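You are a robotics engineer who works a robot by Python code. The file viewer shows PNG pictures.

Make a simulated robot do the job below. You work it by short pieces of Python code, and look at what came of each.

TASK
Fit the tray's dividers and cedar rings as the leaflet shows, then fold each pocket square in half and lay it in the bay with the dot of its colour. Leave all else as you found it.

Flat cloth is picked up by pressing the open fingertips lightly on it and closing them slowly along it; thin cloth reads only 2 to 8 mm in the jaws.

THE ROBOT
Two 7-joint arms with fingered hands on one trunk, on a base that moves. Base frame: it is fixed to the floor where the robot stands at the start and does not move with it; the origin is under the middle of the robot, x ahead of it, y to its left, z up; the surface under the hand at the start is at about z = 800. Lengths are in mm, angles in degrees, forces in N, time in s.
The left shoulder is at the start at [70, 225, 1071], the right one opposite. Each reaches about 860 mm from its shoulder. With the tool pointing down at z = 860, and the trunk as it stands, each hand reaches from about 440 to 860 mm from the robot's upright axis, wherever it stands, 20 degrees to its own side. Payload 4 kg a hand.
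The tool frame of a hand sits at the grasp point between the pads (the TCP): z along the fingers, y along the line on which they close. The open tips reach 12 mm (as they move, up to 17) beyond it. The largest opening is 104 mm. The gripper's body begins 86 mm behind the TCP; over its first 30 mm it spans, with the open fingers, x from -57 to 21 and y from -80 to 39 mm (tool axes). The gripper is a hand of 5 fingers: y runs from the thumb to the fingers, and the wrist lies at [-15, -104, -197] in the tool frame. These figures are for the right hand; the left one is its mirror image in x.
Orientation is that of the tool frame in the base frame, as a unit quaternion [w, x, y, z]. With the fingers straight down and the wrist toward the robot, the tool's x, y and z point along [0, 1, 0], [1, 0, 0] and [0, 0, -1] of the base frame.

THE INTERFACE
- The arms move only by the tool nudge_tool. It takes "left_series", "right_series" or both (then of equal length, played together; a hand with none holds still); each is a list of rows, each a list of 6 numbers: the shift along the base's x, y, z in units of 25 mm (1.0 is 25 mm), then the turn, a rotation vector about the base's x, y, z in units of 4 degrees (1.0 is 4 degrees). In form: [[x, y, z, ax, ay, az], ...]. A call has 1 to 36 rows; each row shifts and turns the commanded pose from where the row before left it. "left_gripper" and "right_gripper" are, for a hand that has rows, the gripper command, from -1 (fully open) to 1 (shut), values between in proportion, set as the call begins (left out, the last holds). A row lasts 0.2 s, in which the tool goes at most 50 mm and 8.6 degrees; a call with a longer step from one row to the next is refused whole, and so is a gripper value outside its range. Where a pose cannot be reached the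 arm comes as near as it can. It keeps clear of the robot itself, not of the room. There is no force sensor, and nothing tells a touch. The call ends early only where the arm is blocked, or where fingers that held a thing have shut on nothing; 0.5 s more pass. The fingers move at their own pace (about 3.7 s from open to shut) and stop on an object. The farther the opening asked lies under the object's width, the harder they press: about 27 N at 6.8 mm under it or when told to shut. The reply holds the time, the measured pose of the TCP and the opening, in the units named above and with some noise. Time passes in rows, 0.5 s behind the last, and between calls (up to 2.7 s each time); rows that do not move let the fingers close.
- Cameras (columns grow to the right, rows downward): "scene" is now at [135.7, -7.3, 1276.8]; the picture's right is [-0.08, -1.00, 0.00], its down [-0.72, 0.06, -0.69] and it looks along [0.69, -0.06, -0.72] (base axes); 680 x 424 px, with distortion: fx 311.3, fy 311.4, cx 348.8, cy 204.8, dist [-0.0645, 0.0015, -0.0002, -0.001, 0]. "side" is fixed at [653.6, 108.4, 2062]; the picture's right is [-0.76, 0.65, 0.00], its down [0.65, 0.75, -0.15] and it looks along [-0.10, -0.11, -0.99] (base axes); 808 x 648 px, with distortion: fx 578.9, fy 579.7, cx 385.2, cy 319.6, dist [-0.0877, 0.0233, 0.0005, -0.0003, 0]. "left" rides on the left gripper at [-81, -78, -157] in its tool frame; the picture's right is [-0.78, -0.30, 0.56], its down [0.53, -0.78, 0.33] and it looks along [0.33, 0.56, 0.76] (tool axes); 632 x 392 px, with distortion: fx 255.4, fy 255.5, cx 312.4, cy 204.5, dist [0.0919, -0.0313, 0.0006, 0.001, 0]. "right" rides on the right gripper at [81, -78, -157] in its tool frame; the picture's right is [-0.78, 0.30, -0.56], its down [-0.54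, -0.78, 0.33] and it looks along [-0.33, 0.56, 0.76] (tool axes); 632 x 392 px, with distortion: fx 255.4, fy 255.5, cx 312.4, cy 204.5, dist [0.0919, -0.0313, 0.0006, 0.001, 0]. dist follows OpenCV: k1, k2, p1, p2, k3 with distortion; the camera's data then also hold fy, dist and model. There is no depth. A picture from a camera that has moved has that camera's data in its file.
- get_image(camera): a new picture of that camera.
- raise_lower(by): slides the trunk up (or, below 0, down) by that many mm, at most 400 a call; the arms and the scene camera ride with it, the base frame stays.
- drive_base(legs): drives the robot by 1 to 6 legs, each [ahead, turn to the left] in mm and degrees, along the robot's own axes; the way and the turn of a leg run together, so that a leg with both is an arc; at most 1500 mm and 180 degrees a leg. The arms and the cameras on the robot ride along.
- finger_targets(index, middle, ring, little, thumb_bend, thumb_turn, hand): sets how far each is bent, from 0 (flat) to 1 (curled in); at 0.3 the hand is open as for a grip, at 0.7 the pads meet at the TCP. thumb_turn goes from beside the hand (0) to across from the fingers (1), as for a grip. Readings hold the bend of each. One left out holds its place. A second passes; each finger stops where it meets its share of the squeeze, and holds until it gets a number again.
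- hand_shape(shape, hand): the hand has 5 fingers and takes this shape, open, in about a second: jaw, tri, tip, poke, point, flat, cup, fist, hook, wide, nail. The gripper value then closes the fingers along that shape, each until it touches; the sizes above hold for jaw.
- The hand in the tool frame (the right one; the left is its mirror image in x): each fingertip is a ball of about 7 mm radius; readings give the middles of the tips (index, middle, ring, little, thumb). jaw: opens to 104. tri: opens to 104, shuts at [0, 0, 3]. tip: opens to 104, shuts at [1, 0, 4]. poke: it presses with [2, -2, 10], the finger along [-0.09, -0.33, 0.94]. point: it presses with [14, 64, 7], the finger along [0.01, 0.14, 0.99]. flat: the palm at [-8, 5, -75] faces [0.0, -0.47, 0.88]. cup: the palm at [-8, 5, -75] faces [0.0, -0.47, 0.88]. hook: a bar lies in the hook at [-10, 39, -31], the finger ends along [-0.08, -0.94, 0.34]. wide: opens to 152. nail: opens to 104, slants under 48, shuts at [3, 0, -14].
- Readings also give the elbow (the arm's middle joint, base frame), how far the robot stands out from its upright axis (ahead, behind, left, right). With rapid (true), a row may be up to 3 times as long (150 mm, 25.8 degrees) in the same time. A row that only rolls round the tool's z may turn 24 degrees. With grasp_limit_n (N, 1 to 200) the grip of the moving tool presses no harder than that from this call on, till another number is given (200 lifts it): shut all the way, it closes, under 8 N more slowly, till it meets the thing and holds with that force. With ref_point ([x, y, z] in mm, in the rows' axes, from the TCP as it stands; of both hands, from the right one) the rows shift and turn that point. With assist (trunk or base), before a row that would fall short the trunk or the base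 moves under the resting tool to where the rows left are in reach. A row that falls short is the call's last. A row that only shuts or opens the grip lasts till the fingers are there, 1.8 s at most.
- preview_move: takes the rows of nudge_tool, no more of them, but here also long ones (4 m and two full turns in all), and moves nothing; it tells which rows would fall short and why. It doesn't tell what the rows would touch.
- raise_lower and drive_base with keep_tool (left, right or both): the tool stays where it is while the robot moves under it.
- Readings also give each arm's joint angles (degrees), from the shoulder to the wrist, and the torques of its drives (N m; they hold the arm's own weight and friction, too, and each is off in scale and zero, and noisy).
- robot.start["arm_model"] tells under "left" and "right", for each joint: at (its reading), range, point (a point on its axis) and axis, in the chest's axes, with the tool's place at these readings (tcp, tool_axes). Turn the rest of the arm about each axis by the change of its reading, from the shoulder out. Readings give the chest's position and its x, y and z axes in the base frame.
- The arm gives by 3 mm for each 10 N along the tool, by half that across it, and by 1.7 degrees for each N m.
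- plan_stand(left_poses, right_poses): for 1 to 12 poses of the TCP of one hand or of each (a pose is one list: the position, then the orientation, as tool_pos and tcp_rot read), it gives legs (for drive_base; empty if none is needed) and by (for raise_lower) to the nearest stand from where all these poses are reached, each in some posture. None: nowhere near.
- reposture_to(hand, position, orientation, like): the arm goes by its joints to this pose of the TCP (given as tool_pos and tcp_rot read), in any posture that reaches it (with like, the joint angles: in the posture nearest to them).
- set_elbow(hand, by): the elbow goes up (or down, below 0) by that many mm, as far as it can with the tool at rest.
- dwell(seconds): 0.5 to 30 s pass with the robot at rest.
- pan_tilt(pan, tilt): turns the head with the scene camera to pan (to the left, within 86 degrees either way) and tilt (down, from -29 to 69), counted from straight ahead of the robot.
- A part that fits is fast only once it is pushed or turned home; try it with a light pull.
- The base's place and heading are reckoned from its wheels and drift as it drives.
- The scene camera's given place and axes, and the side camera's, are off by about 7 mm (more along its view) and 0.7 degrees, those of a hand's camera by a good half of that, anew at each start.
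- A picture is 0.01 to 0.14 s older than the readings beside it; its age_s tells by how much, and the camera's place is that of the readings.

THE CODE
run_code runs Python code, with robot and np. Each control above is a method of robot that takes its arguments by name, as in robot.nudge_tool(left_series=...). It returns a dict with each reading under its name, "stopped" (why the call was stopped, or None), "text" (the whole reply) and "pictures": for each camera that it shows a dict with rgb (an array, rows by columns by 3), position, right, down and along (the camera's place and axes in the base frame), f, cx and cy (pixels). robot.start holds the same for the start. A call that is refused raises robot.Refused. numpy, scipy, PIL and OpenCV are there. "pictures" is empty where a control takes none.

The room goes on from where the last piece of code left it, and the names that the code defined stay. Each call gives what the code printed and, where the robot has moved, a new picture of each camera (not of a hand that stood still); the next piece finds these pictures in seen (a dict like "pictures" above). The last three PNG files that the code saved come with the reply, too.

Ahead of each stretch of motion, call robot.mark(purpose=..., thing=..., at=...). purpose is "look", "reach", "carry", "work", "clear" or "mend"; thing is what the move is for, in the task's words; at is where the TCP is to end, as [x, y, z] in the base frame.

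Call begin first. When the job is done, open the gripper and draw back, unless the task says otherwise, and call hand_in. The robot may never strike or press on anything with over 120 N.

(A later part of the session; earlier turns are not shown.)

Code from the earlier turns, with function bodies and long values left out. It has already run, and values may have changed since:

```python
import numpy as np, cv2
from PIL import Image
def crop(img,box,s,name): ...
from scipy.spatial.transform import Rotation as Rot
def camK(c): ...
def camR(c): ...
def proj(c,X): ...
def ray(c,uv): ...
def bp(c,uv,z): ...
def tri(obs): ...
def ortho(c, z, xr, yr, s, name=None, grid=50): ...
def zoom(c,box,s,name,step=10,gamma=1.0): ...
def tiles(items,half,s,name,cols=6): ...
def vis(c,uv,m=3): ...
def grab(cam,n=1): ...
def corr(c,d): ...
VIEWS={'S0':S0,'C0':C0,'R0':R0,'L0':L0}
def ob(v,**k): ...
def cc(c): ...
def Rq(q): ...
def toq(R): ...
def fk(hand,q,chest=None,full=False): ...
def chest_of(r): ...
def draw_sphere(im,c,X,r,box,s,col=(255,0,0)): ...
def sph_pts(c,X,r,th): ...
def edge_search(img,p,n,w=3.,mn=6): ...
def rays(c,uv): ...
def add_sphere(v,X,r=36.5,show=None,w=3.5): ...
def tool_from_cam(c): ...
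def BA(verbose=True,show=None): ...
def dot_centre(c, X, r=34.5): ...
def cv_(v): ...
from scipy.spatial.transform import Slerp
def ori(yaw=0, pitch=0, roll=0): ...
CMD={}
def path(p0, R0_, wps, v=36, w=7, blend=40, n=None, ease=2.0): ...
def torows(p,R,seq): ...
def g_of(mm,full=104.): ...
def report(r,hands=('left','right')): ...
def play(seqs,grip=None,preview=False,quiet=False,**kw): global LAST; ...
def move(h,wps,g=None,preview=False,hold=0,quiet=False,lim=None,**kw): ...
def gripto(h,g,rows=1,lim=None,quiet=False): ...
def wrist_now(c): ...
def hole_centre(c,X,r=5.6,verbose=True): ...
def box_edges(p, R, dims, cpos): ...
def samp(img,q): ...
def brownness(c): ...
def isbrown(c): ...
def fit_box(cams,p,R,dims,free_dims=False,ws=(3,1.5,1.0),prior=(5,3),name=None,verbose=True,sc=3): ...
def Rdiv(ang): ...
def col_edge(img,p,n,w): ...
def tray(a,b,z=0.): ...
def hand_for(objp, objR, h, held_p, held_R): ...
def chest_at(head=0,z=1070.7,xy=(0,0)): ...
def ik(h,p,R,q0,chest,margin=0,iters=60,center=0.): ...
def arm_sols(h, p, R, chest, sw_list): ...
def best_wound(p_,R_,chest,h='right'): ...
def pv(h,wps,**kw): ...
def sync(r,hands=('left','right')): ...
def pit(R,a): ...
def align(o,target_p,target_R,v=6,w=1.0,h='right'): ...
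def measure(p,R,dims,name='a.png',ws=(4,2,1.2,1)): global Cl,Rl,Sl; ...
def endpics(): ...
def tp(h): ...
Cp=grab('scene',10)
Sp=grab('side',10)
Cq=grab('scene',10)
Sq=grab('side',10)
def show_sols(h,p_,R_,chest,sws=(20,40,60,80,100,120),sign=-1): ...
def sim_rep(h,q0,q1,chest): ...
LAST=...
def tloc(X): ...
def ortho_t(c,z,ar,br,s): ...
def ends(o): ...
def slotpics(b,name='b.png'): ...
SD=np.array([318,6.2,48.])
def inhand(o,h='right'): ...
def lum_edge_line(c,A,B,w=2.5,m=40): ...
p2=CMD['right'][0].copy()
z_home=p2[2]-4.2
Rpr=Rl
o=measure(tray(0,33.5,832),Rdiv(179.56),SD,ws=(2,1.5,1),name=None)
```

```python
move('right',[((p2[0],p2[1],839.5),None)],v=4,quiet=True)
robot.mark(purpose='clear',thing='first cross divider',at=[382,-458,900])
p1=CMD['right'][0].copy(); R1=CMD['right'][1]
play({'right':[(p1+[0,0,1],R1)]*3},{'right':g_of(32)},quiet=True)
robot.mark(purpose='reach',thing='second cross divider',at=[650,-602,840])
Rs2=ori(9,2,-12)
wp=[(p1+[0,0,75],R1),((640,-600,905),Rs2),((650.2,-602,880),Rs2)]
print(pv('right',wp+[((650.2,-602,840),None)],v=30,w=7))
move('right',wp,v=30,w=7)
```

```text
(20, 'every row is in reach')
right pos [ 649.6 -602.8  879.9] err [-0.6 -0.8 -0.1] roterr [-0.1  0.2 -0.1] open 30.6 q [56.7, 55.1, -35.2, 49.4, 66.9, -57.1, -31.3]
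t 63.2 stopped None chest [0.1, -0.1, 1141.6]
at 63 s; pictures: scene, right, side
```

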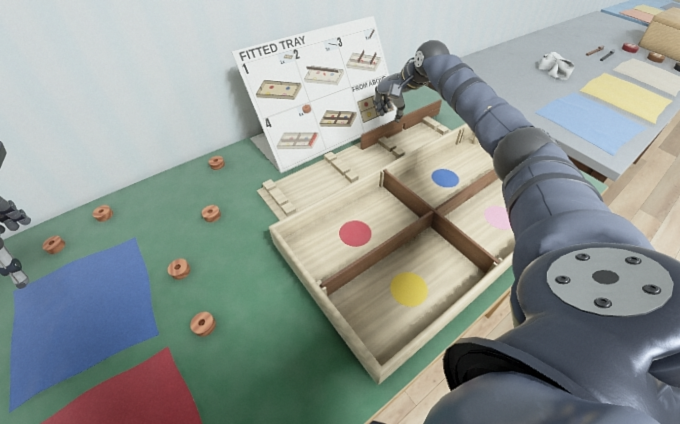

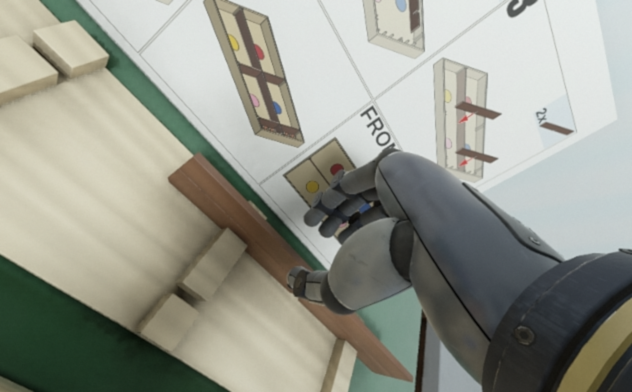

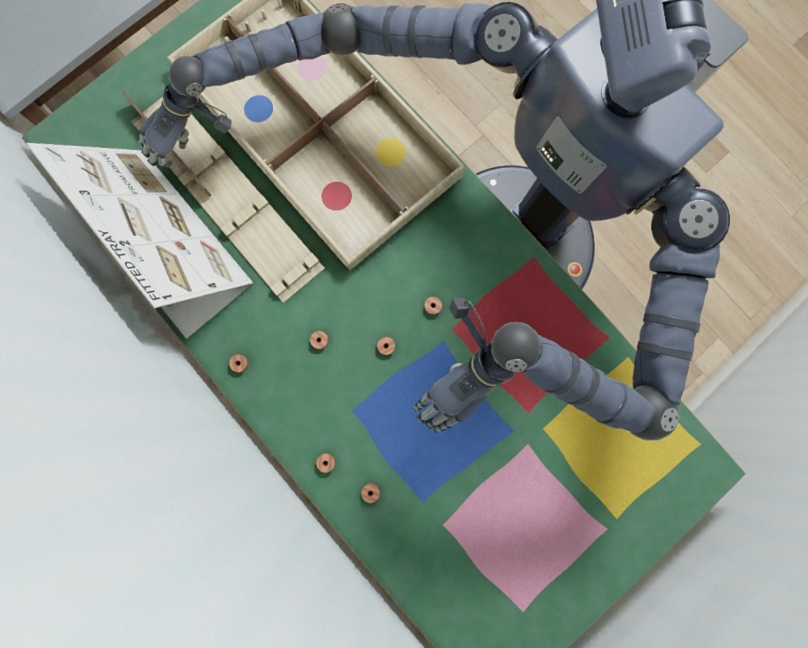

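```python
VIEWS['R8']=grab('right',8); VIEWS['C8']=grab('scene',10); VIEWS['S8']=grab('side',10)
move('right',[((650.4,-602,839),None)],v=16)
r=gripto('right',1); print(r['right_fingertips'])
robot.mark(purpose='carry',thing='second cross divider',at=[410,-746,840])
move('right',[((648,-602,920),None)],v=14)
o=measure((648,-662,913),Rdiv(89.56),SD,ws=(8,5,3,1.5,1)); inhand(o)
```

```text
right pos [ 650.1 -602.9  838.9] err [-0.3 -0.9 -0.1] roterr [-0.1  0.2 -0.1] open 30.6 q [54.3, 53.7, -37.0, 46.1, 69.3, -52.0, -33.6]
t 64.4 stopped None chest [0.3, -0.2, 1140.9]
right pos [ 648.9 -602.9  838.5] err [-1.5 -0.9 -0.5] roterr [-0.1  0.3  0.1] open 0.0 q [54.2, 53.7, -37.0, 46.2, 69.4, -52.1, -33.7]
t 66.3 stopped None chest [-0.1, -0.2, 1140.9]
[[3.9, 9.7, 3.5], [-12.2, 6.8, 4.0], [-27.6, 5.0, 1.1], [-41.7, 5.3, -11.4], [0.3, -6.8, 2.7]]
right pos [ 647.5 -603.2  919.6] err [-0.5 -1.2 -0.4] roterr [-0.1  0.2 -0.1] open 0.0 q [60.7, 56.9, -36.4, 51.7, 66.9, -61.4, -29.6]
t 68.4 stopped None chest [0.3, -0.3, 1140.9]
centre [ 642.23 -662.67  911.01] dims [318.    6.2  48. ] axes L [0.1168 0.9931 0.0118] H [-0.0182 -0.0097  0.9998]
[('scene', '0+-', 75, 0.07), ('scene', '0-+', 58, -0.07), ('scene', '+0-', 2, -0.49), ('scene', '+-0', 12, -0.2), ('scene', '-+0', 7, -0.26), ('side', '0+-', 40, 0.69), ('side', '0-+', 28, -0.18), ('side', '+0-', 2, -0.64), ('side', '+-0', 12, -0.02), ('side', '-+0', 2, -1.05), ('right', '0+-', 70, -0.1), ('right', '0-+', 41, 0.08), ('right', '+0+', 1, 0.17), ('right', '++0', 12, 0.05)]
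end 1 bottom [310.9 -10.7 888.9] top [310.1 -11.2 936.9]
end -1 bottom [ 276.2 -326.8  885.1] top [ 275.3 -327.3  933.1]
in hand [-54.9 -15.   19.7] [ 0.941  0.27  -0.203] [-0.215  0.013 -0.977] [[4.7, 10.0, 4.5], [-12.2, 5.9, 3.2], [-27.3, 3.2, 0.7], [-41.7, 5.3, -11.4], [0.8, -6.3, 2.6]]
at 68 s; pictures: scene, right, side, a.png
```

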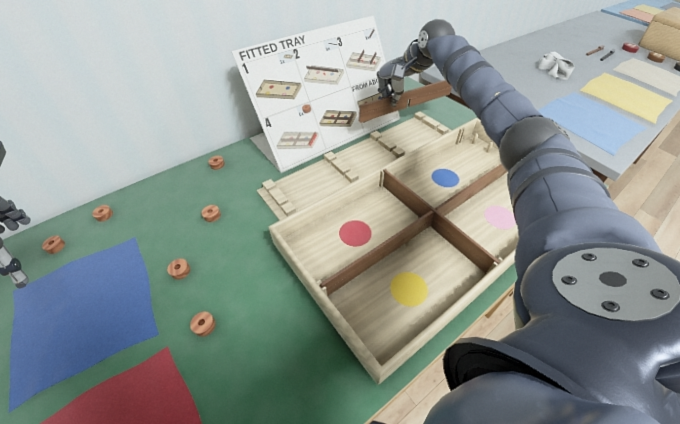

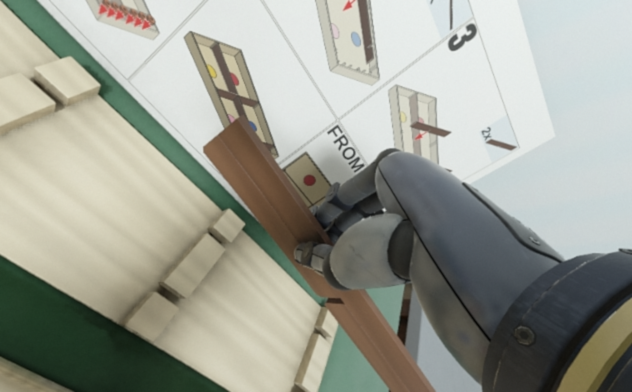

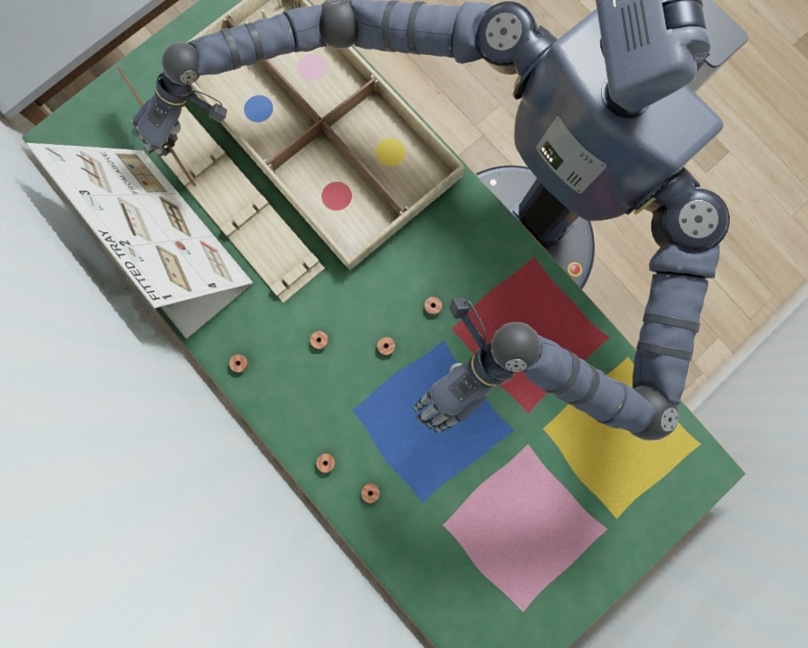

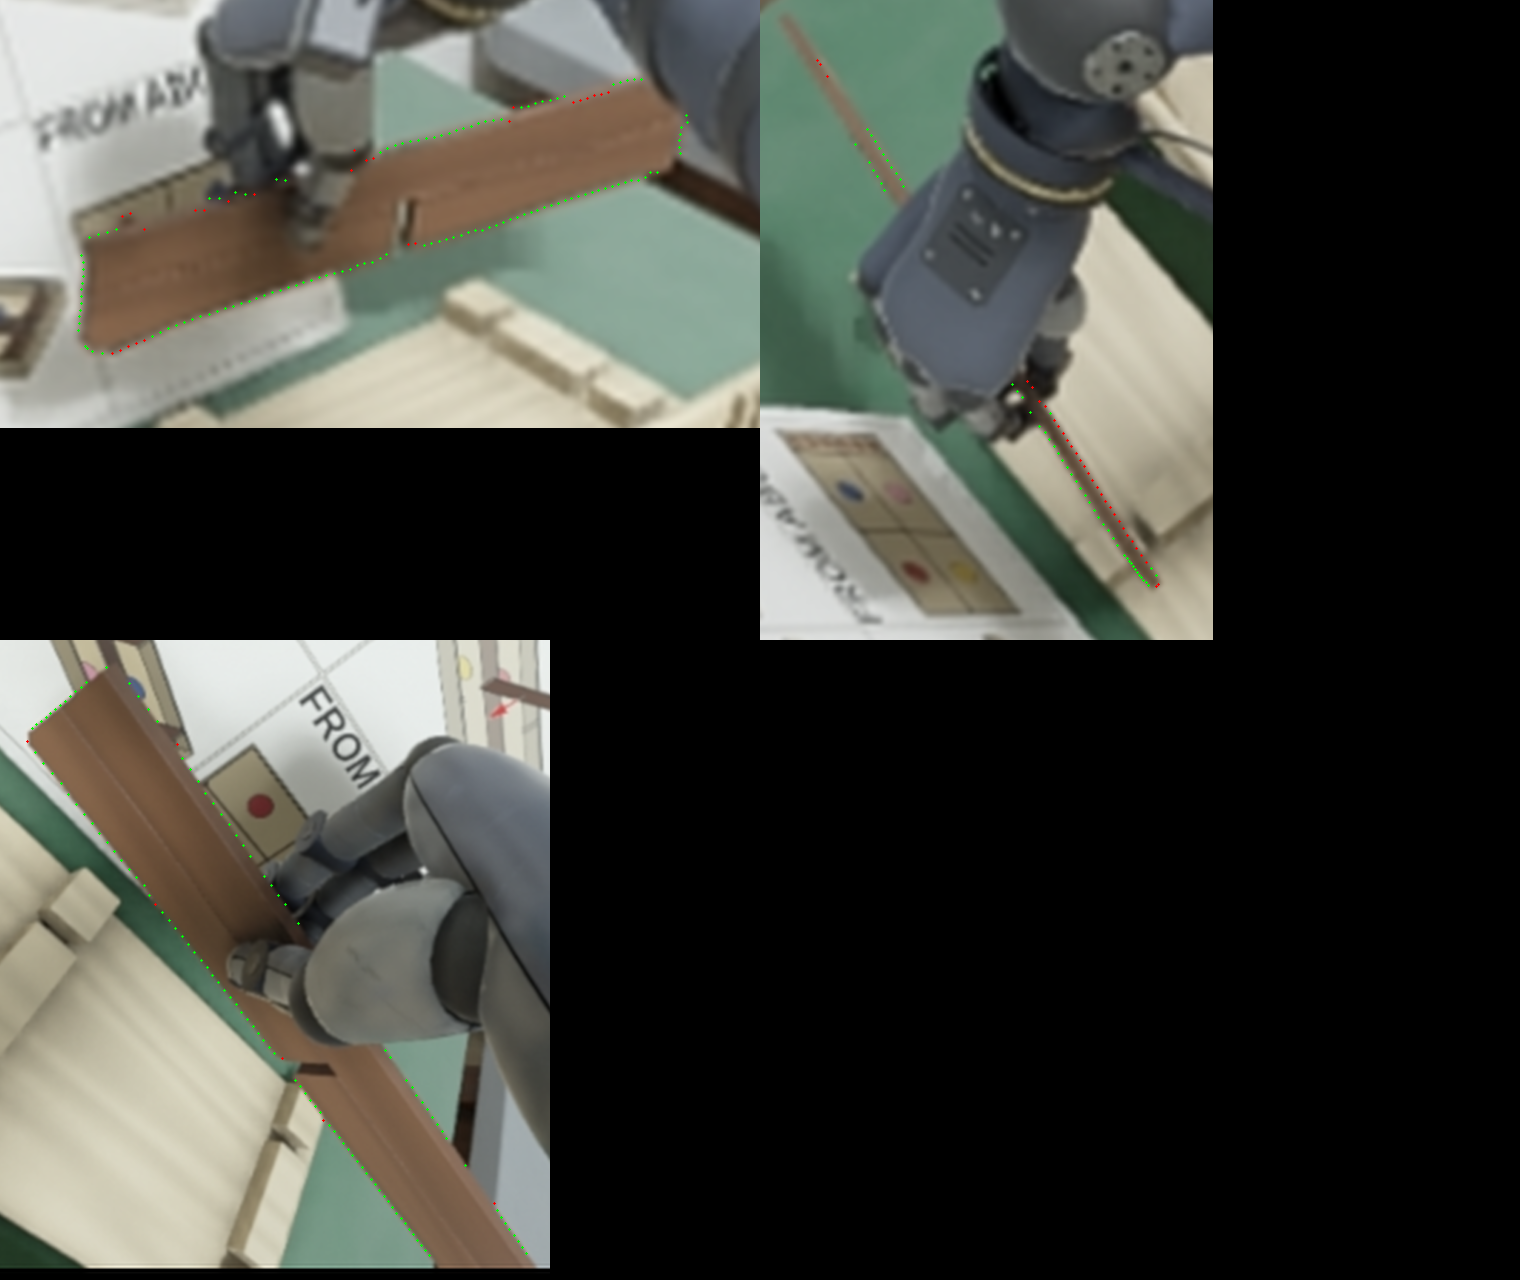

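```python
pT,RT=hand_for(tray(0,-254.5,893),Rdiv(-.44),'right',o[0],o[1])
Rm=Slerp([0,1],Rot.concatenate([CMD['right'][1],RT]))
wp=[((590,-625,925),Rm(.12)),(pT+[15,8,18],Rm(.92)),(pT,RT)]
print(pT,pv('right',wp+[(pT-[0,0,66],None)],v=24,w=6))
move('right',wp,v=22,w=5)
o=measure(tray(0,-254.5,893),Rdiv(-.44),SD,ws=(8,5,3,1.5,1)); inhand(o)
```

```text
[ 409.48223722 -745.14840623  901.28900815] (20, 'every row is in reach')
right pos [ 408.2 -746.7  901.6] err [-1.3 -1.6  0.3] roterr [-0.1  0.1  0.2] open 0.0 q [35.4, 84.8, -38.1, 75.0, 47.0, -79.9, 63.6]
t 72.9 stopped None chest [0.4, -0.4, 1141.6]
centre [ 348.4  -749.92  893.08] dims [318.    6.2  48. ] axes L [0.9993 0.0366 0.001 ] H [-0.0006 -0.0098  1.    ]
[('scene', '0+-', 69, 0.01), ('scene', '0-+', 25, -0.19), ('scene', '+0+', 2, -0.84), ('scene', '-0-', 2, -1.56), ('scene', '++0', 11, 0.31), ('scene', '--0', 10, -0.04), ('side', '0+-', 24, 0.21), ('side', '0-+', 5, 0.07), ('side', '+0-', 2, 0.43), ('side', '+-0', 12, 0.8), ('right', '0+-', 32, -0.04), ('right', '0-+', 42, -0.02), ('right', '+0+', 2, 0.06), ('right', '++0', 11, -0.05)]
end 1 bottom [ 158.8 -251.3  869.2] top [ 158.8 -251.7  917.2]
end -1 bottom [-158.8 -265.3  868.9] top [-158.9 -265.8  916.9]
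in hand [-55.8 -12.8  20.4] [ 0.95   0.232 -0.207] [-0.219  0.027 -0.975] [[6.4, 11.2, 4.1], [-10.5, 6.7, 3.9], [-27.9, 2.7, -0.4], [-41.7, 5.3, -11.4], [0.4, -5.5, 2.9]]
at 73 s; pictures: scene, right, side, a.png
```

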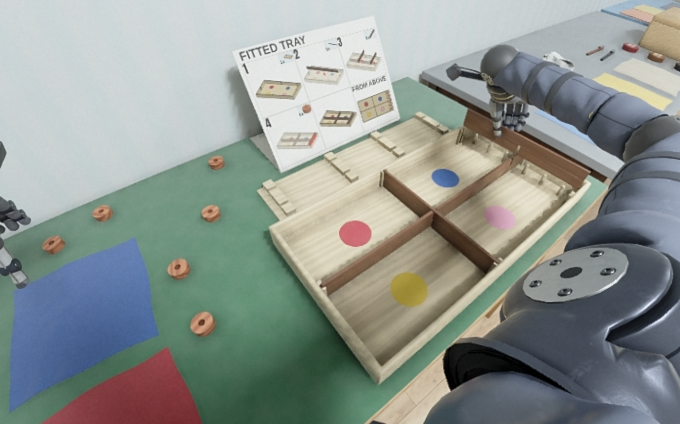

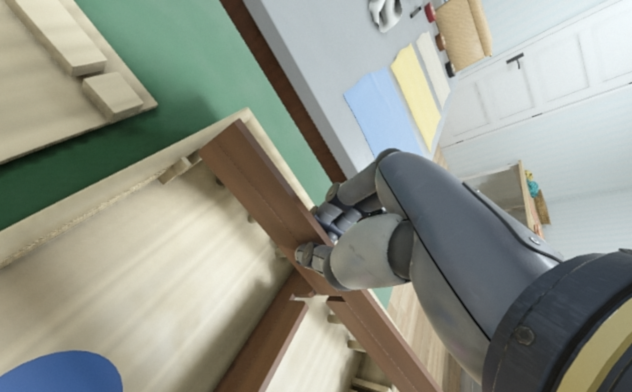

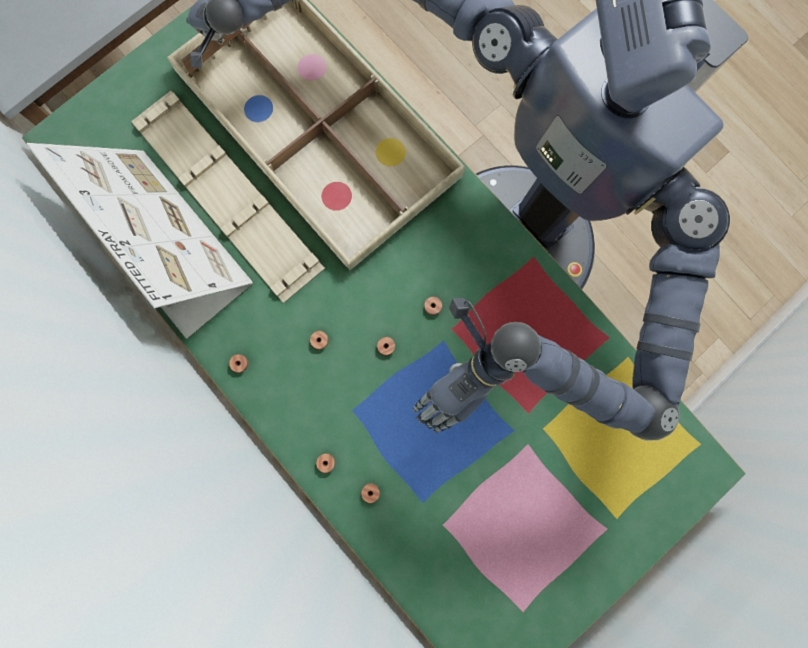

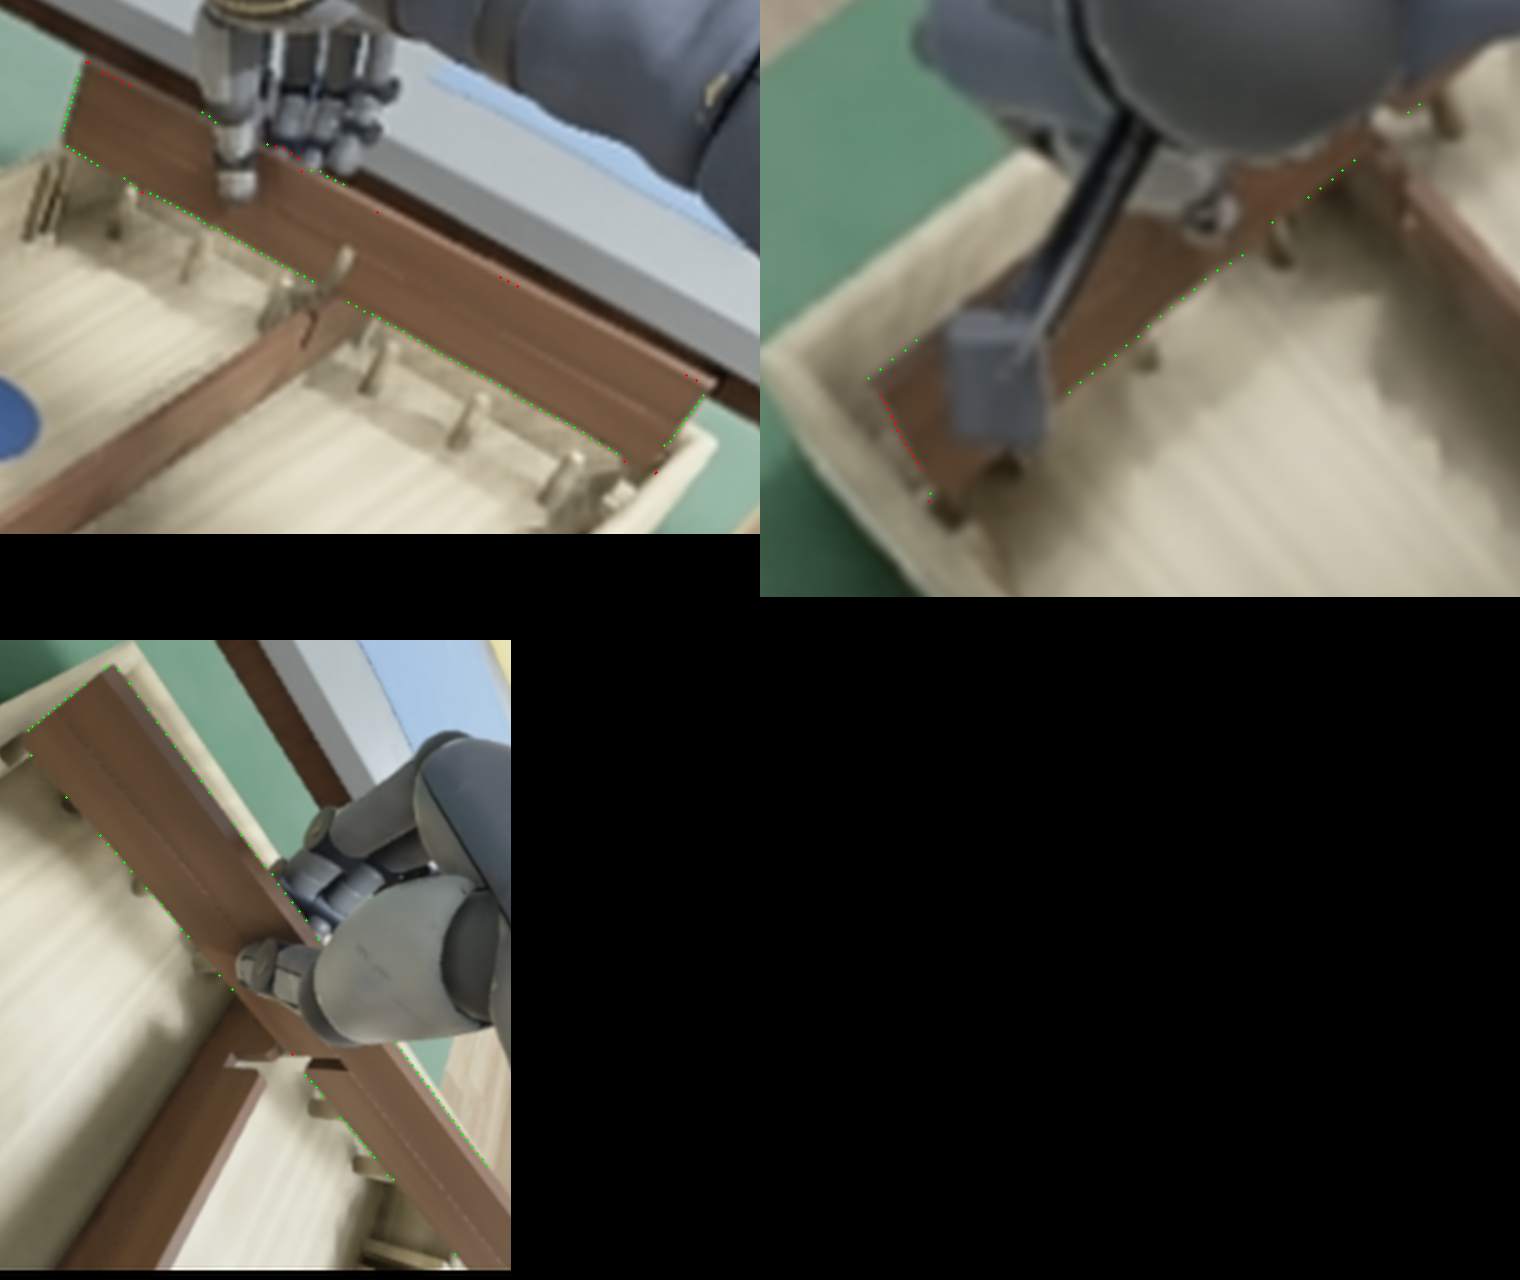

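```python
align(o,tray(0,-254.2,883.5),Rdiv(-.44),v=3,w=.7)
o=measure(tray(0,-254.2,883.5),Rdiv(-.44),SD,ws=(3,1.5,1),name=None); inhand(o)
slotpics(-254.2)
```

```text
(6, 'every row is in reach')
right pos [ 408.3 -745.3  891.8] err [-1.4 -1.8  0.2] roterr [0.2 0.1 0.3] open 0.0 q [35.4, 83.2, -38.3, 74.2, 45.5, -81.2, 65.9]
t 74.1 stopped None chest [0.2, -0.4, 1141.6]
centre [ 348.37 -747.89  881.21] dims [318.    6.2  48. ] axes L [0.9999 0.0054 0.0093] H [-0.0092 -0.0172  0.9998]
[('scene', '0+-', 73, 0.16), ('scene', '0-+', 70, -0.18), ('scene', '-0-', 2, 0.6), ('scene', '++0', 12, 0.2), ('scene', '--0', 12, -0.22), ('side', '0+-', 26, 0.18), ('side', '0-+', 4, -0.29), ('side', '+0-', 2, 1.07), ('side', '+-0', 12, 1.04), ('right', '0+-', 43, -0.05), ('right', '0-+', 34, 0.19), ('right', '+0+', 2, 0.37), ('right', '++0', 12, 0.02)]
end 1 bottom [ 159.1 -254.   858.7] top [ 158.7 -254.8  906.7]
end -1 bottom [-158.8 -258.2  855.7] top [-159.3 -259.   903.7]
in hand [-55.6 -10.9  22.6] [ 0.951  0.221 -0.217] [-0.231  0.036 -0.972] [[6.4, 11.2, 4.1], [-10.5, 6.7, 3.9], [-26.8, 4.1, -0.2], [-41.7, 5.3, -11.4], [0.4, -5.5, 2.9]]
at 74 s; pictures: scene, right, side, b.png
```

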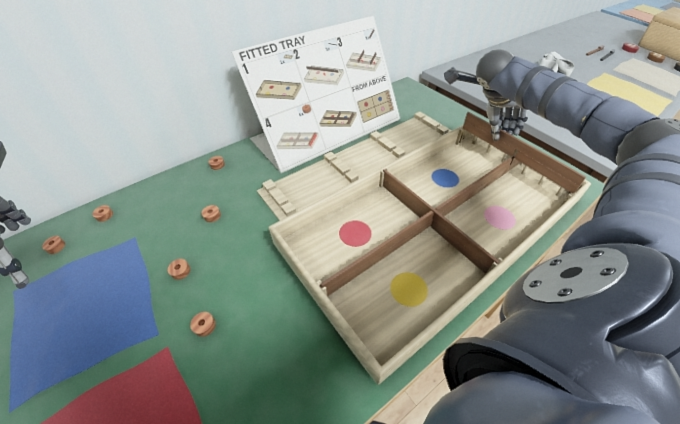

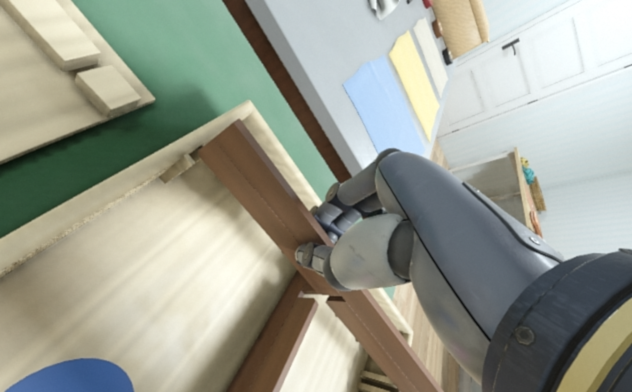

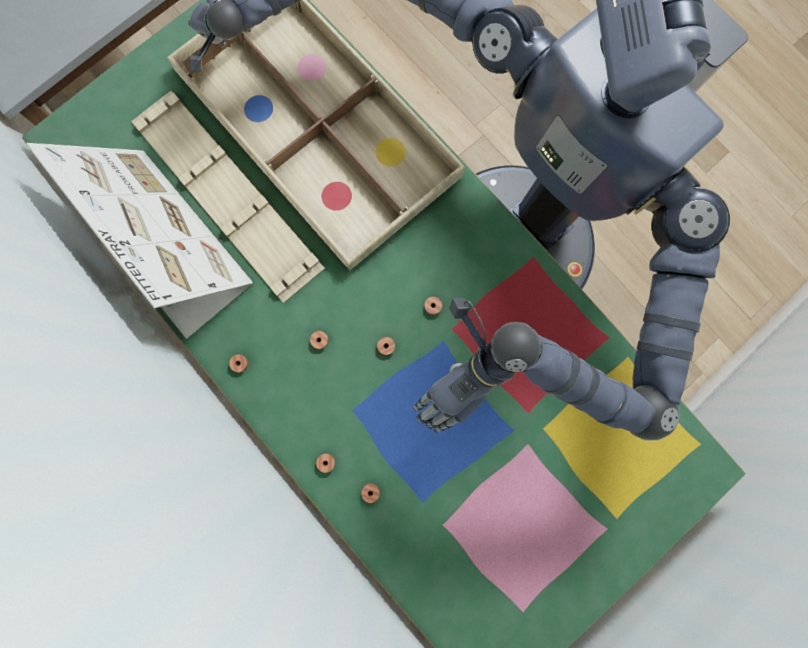

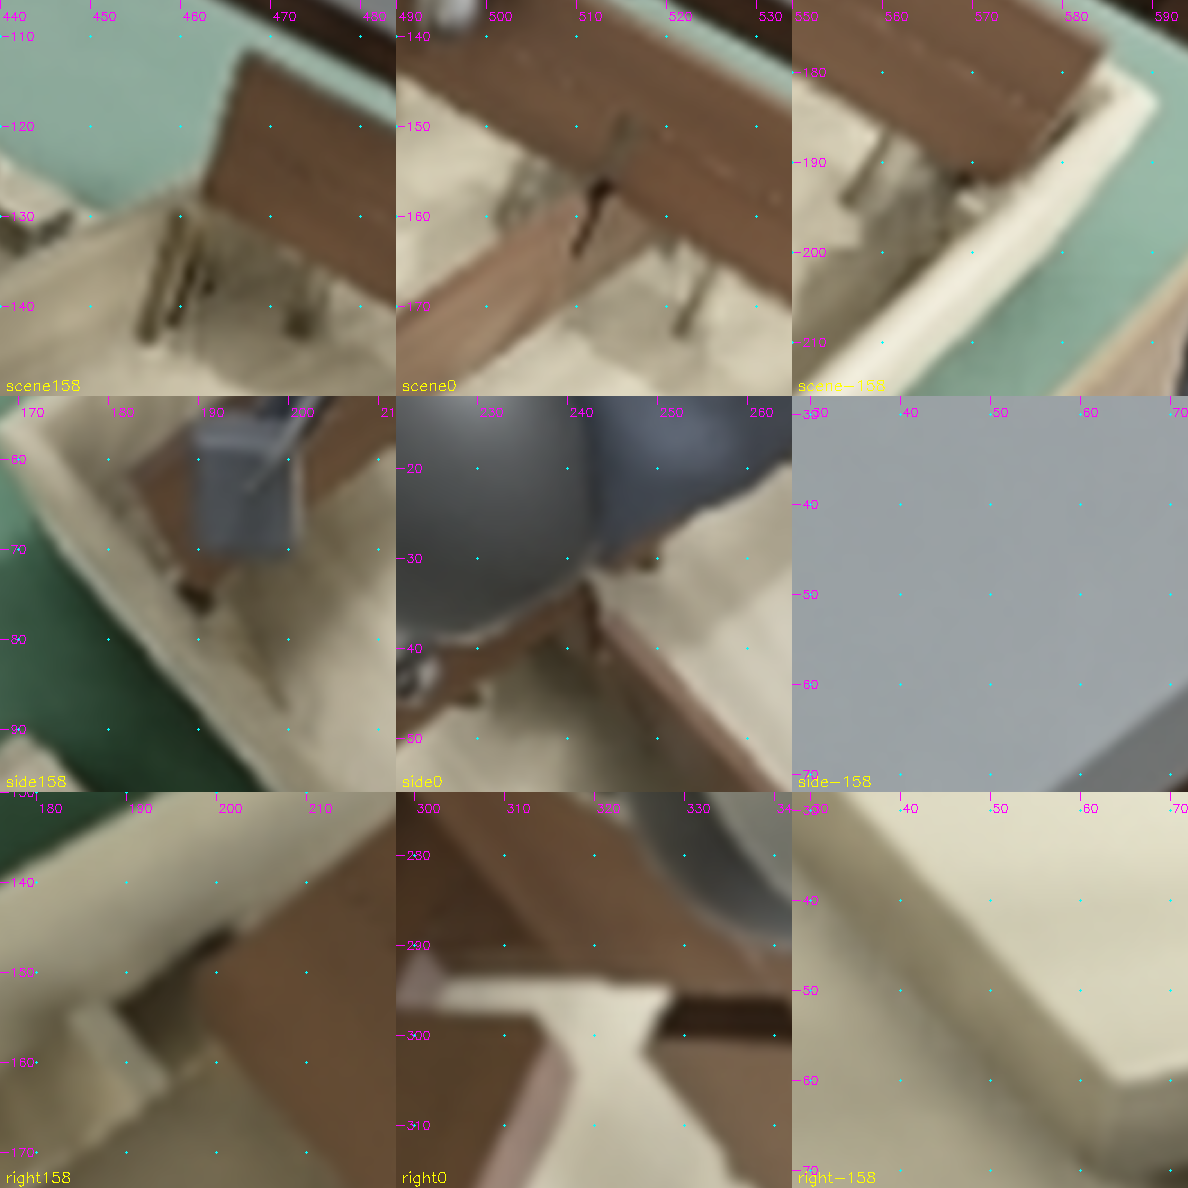

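```python
rows=[]
for ar in [(130,175),(-22,23),(-175,-130)]:
    rows.append(np.hstack([ortho_t(cc(c),856,ar,(-280,-225),7) for c in [Rl,Cl,VIEWS['C6'],VIEWS['S6']]]))
Image.fromarray(np.vstack(rows)).save('a.png')
zoom(Rl,(280,260,460,392),7,'b.png')
```

```text
at 74 s; pictures: a.png, b.png
```

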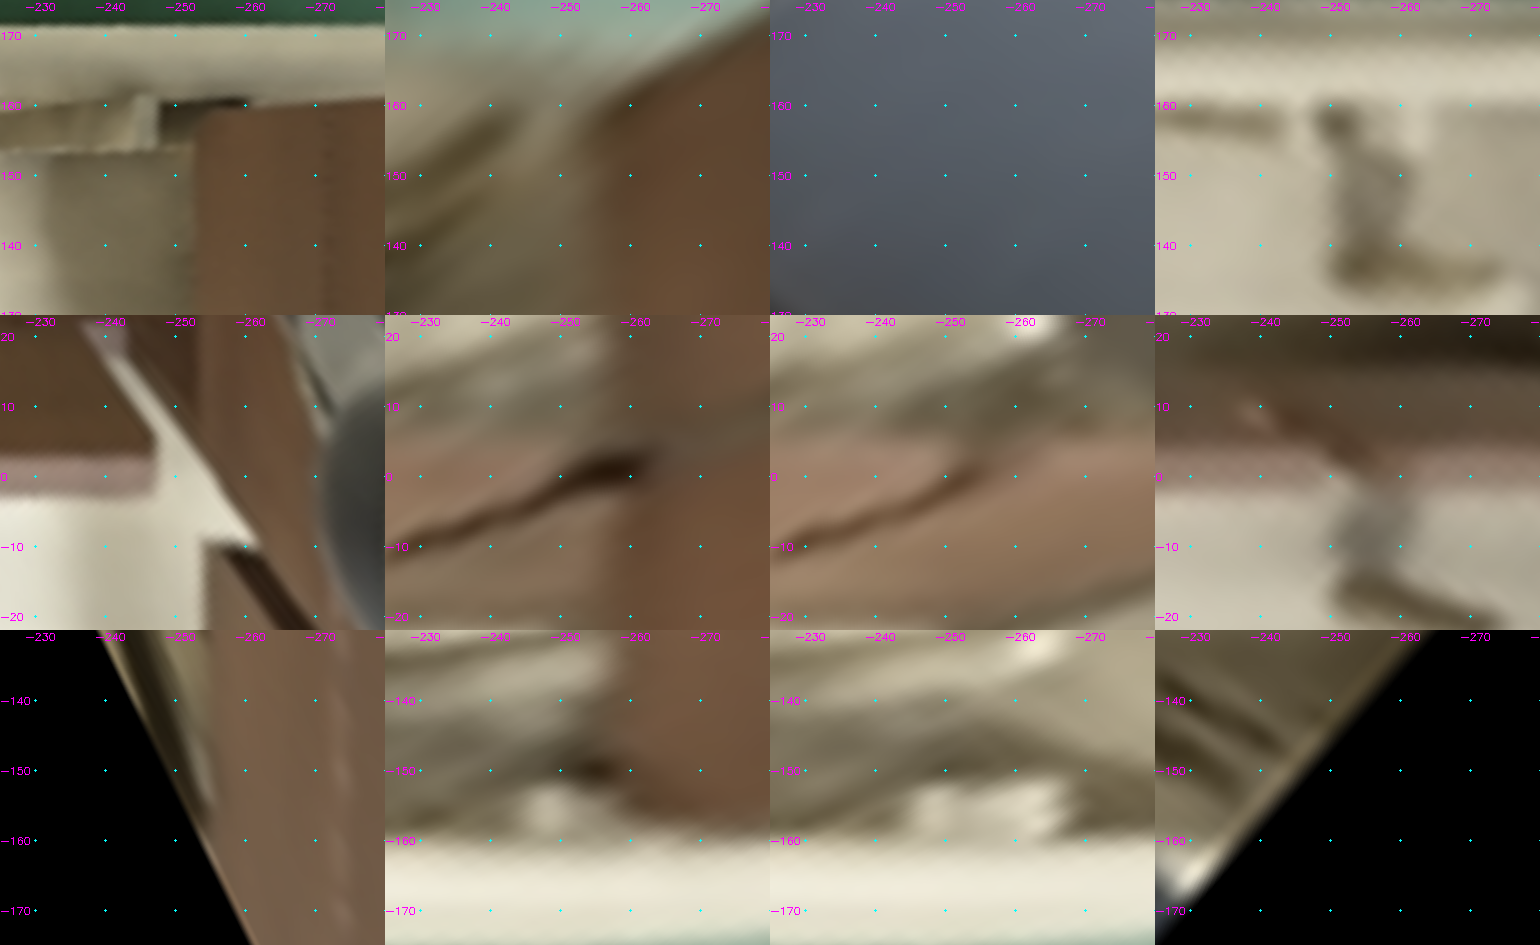

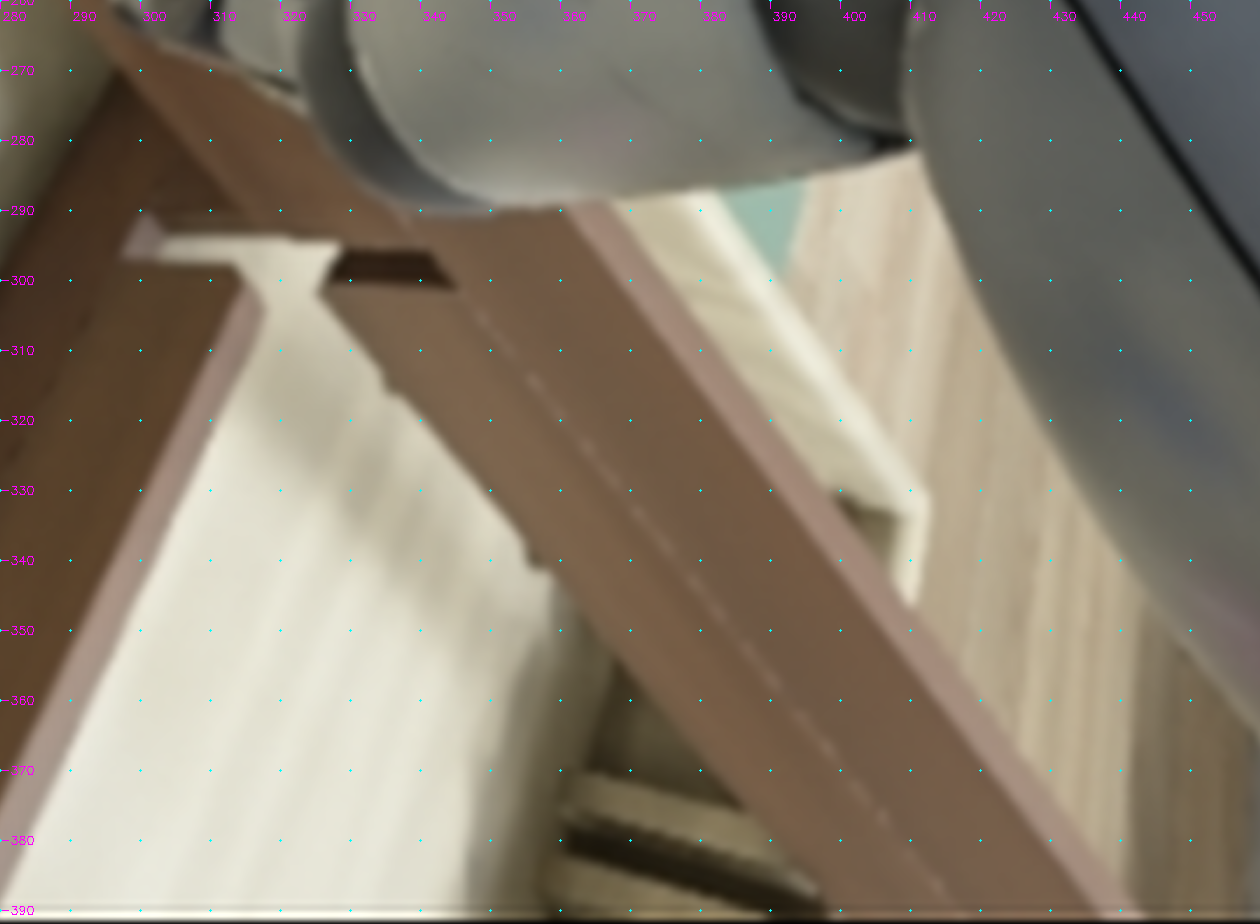

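```python
cur=tray(0,-255.9,882.5); Rc=Rdiv(-.44+np.degrees(3.0/318))
p1,R1=hand_for(tray(0,-253.8,882),Rdiv(-.44),'right',cur,Rc)
move('right',[(p1,R1),(p1-[0,0,20],None)],v=3.5,w=.3,blend=.8)
o=measure(tray(0,-253.8,862),Rdiv(-.44),SD,ws=(3,1.5,1),name=None); inhand(o)
slotpics(-254)
```

```text
right pos [ 409.4 -742.9  871.2] err [-0.3 -1.   0.1] roterr [0.1 0.3 0.5] open 0.0 q [33.9, 82.0, -39.0, 73.5, 44.7, -79.8, 67.9]
t 76.5 stopped None chest [0.7, -0.3, 1141.6]
centre [ 349.26 -739.15  868.7 ] dims [318.    6.2  48. ] axes L [ 0.9965 -0.0145 -0.0825] H [0.0837 0.1381 0.9869]
[('scene', '0+-', 72, -0.11), ('scene', '0-+', 71, 0.99), ('scene', '+0+', 1, -1.34), ('scene', '-0-', 2, -0.38), ('scene', '++0', 12, 1.26), ('scene', '--0', 12, -0.1), ('side', '0+-', 15, 0.3), ('side', '0-+', 5, -0.41), ('side', '+-0', 7, -1.18), ('right', '0+-', 37, 0.03), ('right', '0-+', 30, -0.09), ('right', '+0+', 2, -1.17), ('right', '++0', 4, -0.4)]
end 1 bottom [ 157.2 -252.2  831.9] top [ 161.2 -245.5  879.3]
end -1 bottom [-159.7 -250.   858.1] top [-155.7 -243.3  905.5]
in hand [-56.4 -16.6  14.4] [ 0.965  0.231 -0.128] [-0.109 -0.096 -0.989] [[6.4, 11.2, 4.1], [-10.5, 6.7, 3.9], [-27.4, 2.8, 0.3], [-41.7, 5.3, -11.4], [0.4, -5.5, 2.9]]
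at 76 s; pictures: scene, right, side, b.png
```

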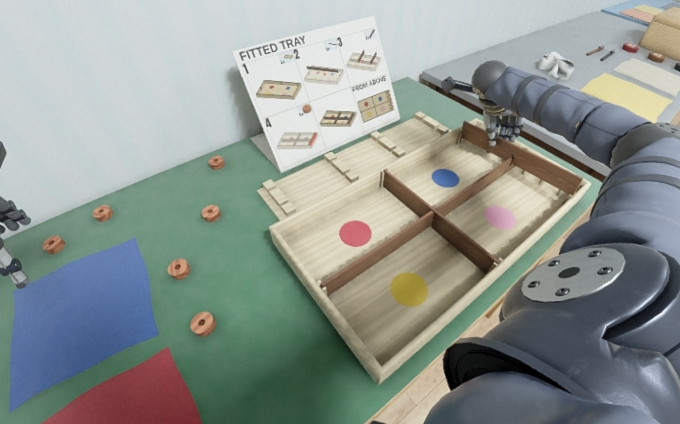

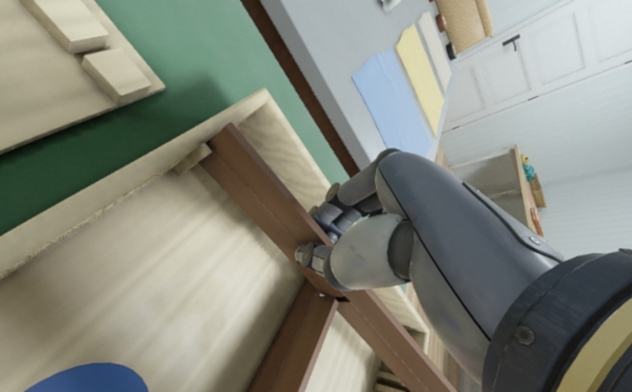

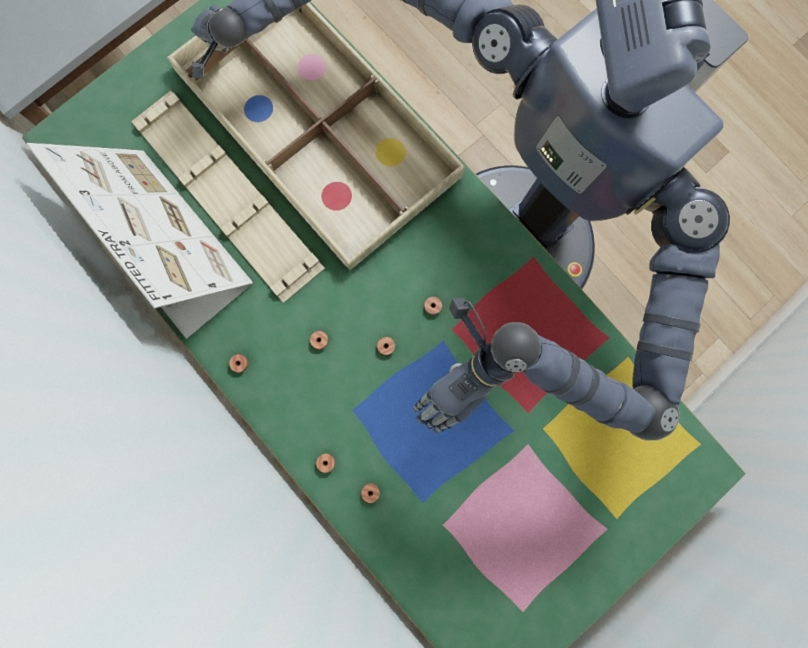

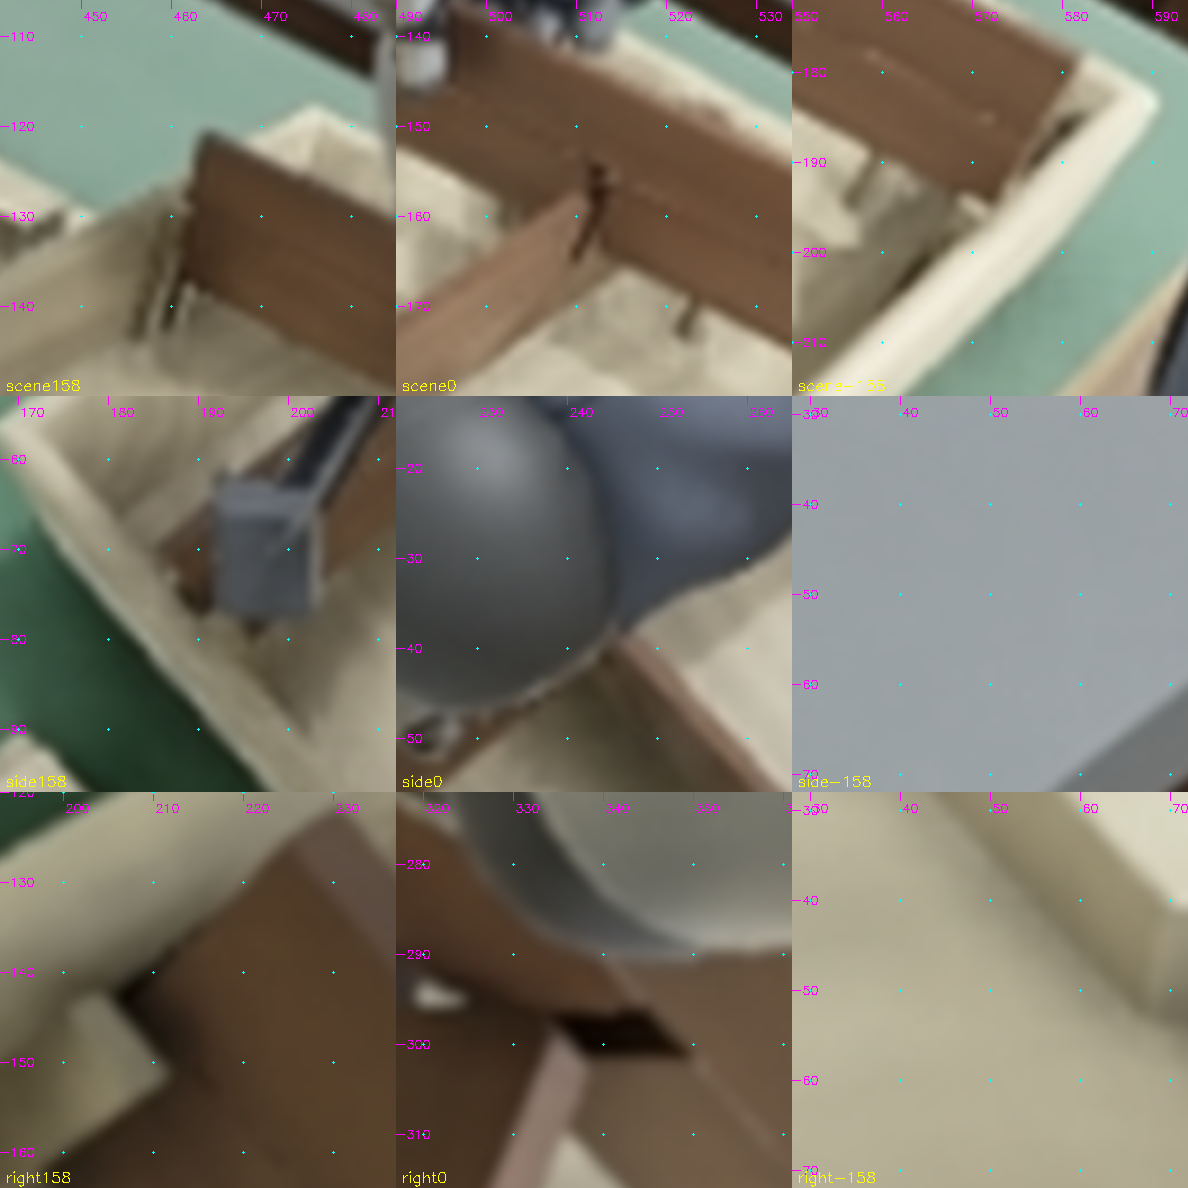

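```python
rows=[]
for ar in [(130,175),(-22,23),(-175,-130)]:
    rows.append(np.hstack([ortho_t(cc(c),856,ar,(-280,-225),7) for c in [Rl,Cl,VIEWS['C6']]]))
Image.fromarray(np.vstack(rows)).save('a.png')
zoom(Rl,(300,270,480,392),7,'b.png')
Rg=Rdiv(-.44)@Rot.from_euler('y',3.6,degrees=True).as_matrix()
o=fit_box([cc(Cl),cc(Rl)],tray(0,-254,868),Rg,SD,ws=(2,1.2,1),prior=(3,1),name='c.png'); ends(o); inhand(o)
```

```text
centre [ 349.56 -743.32  867.32] dims [318.    6.2  48. ] axes L [ 0.9969 -0.0106 -0.0782] H [0.0782 0.0004 0.9969]
[('scene', '0+-', 73, 0.09), ('scene', '0-+', 70, -0.12), ('scene', '-0-', 2, -0.78), ('scene', '++0', 12, 0.71), ('scene', '--0', 12, -0.23), ('right', '0+-', 37, -0.02), ('right', '0-+', 37, 0.01), ('right', '+0+', 2, -0.12), ('right', '++0', 6, -1.03)]
end 1 bottom [ 157.7 -252.4  831. ] top [ 161.5 -252.4  878.8]
end -1 bottom [-159.3 -251.5  855.8] top [-155.5 -251.4  903.7]
in hand [-56.7 -12.5  16. ] [ 0.965  0.227 -0.133] [-0.145  0.038 -0.989] [[6.4, 11.2, 4.1], [-10.5, 6.7, 3.9], [-27.4, 2.8, 0.3], [-41.7, 5.3, -11.4], [0.4, -5.5, 2.9]]
at 76 s; pictures: a.png, b.png, c.png
```

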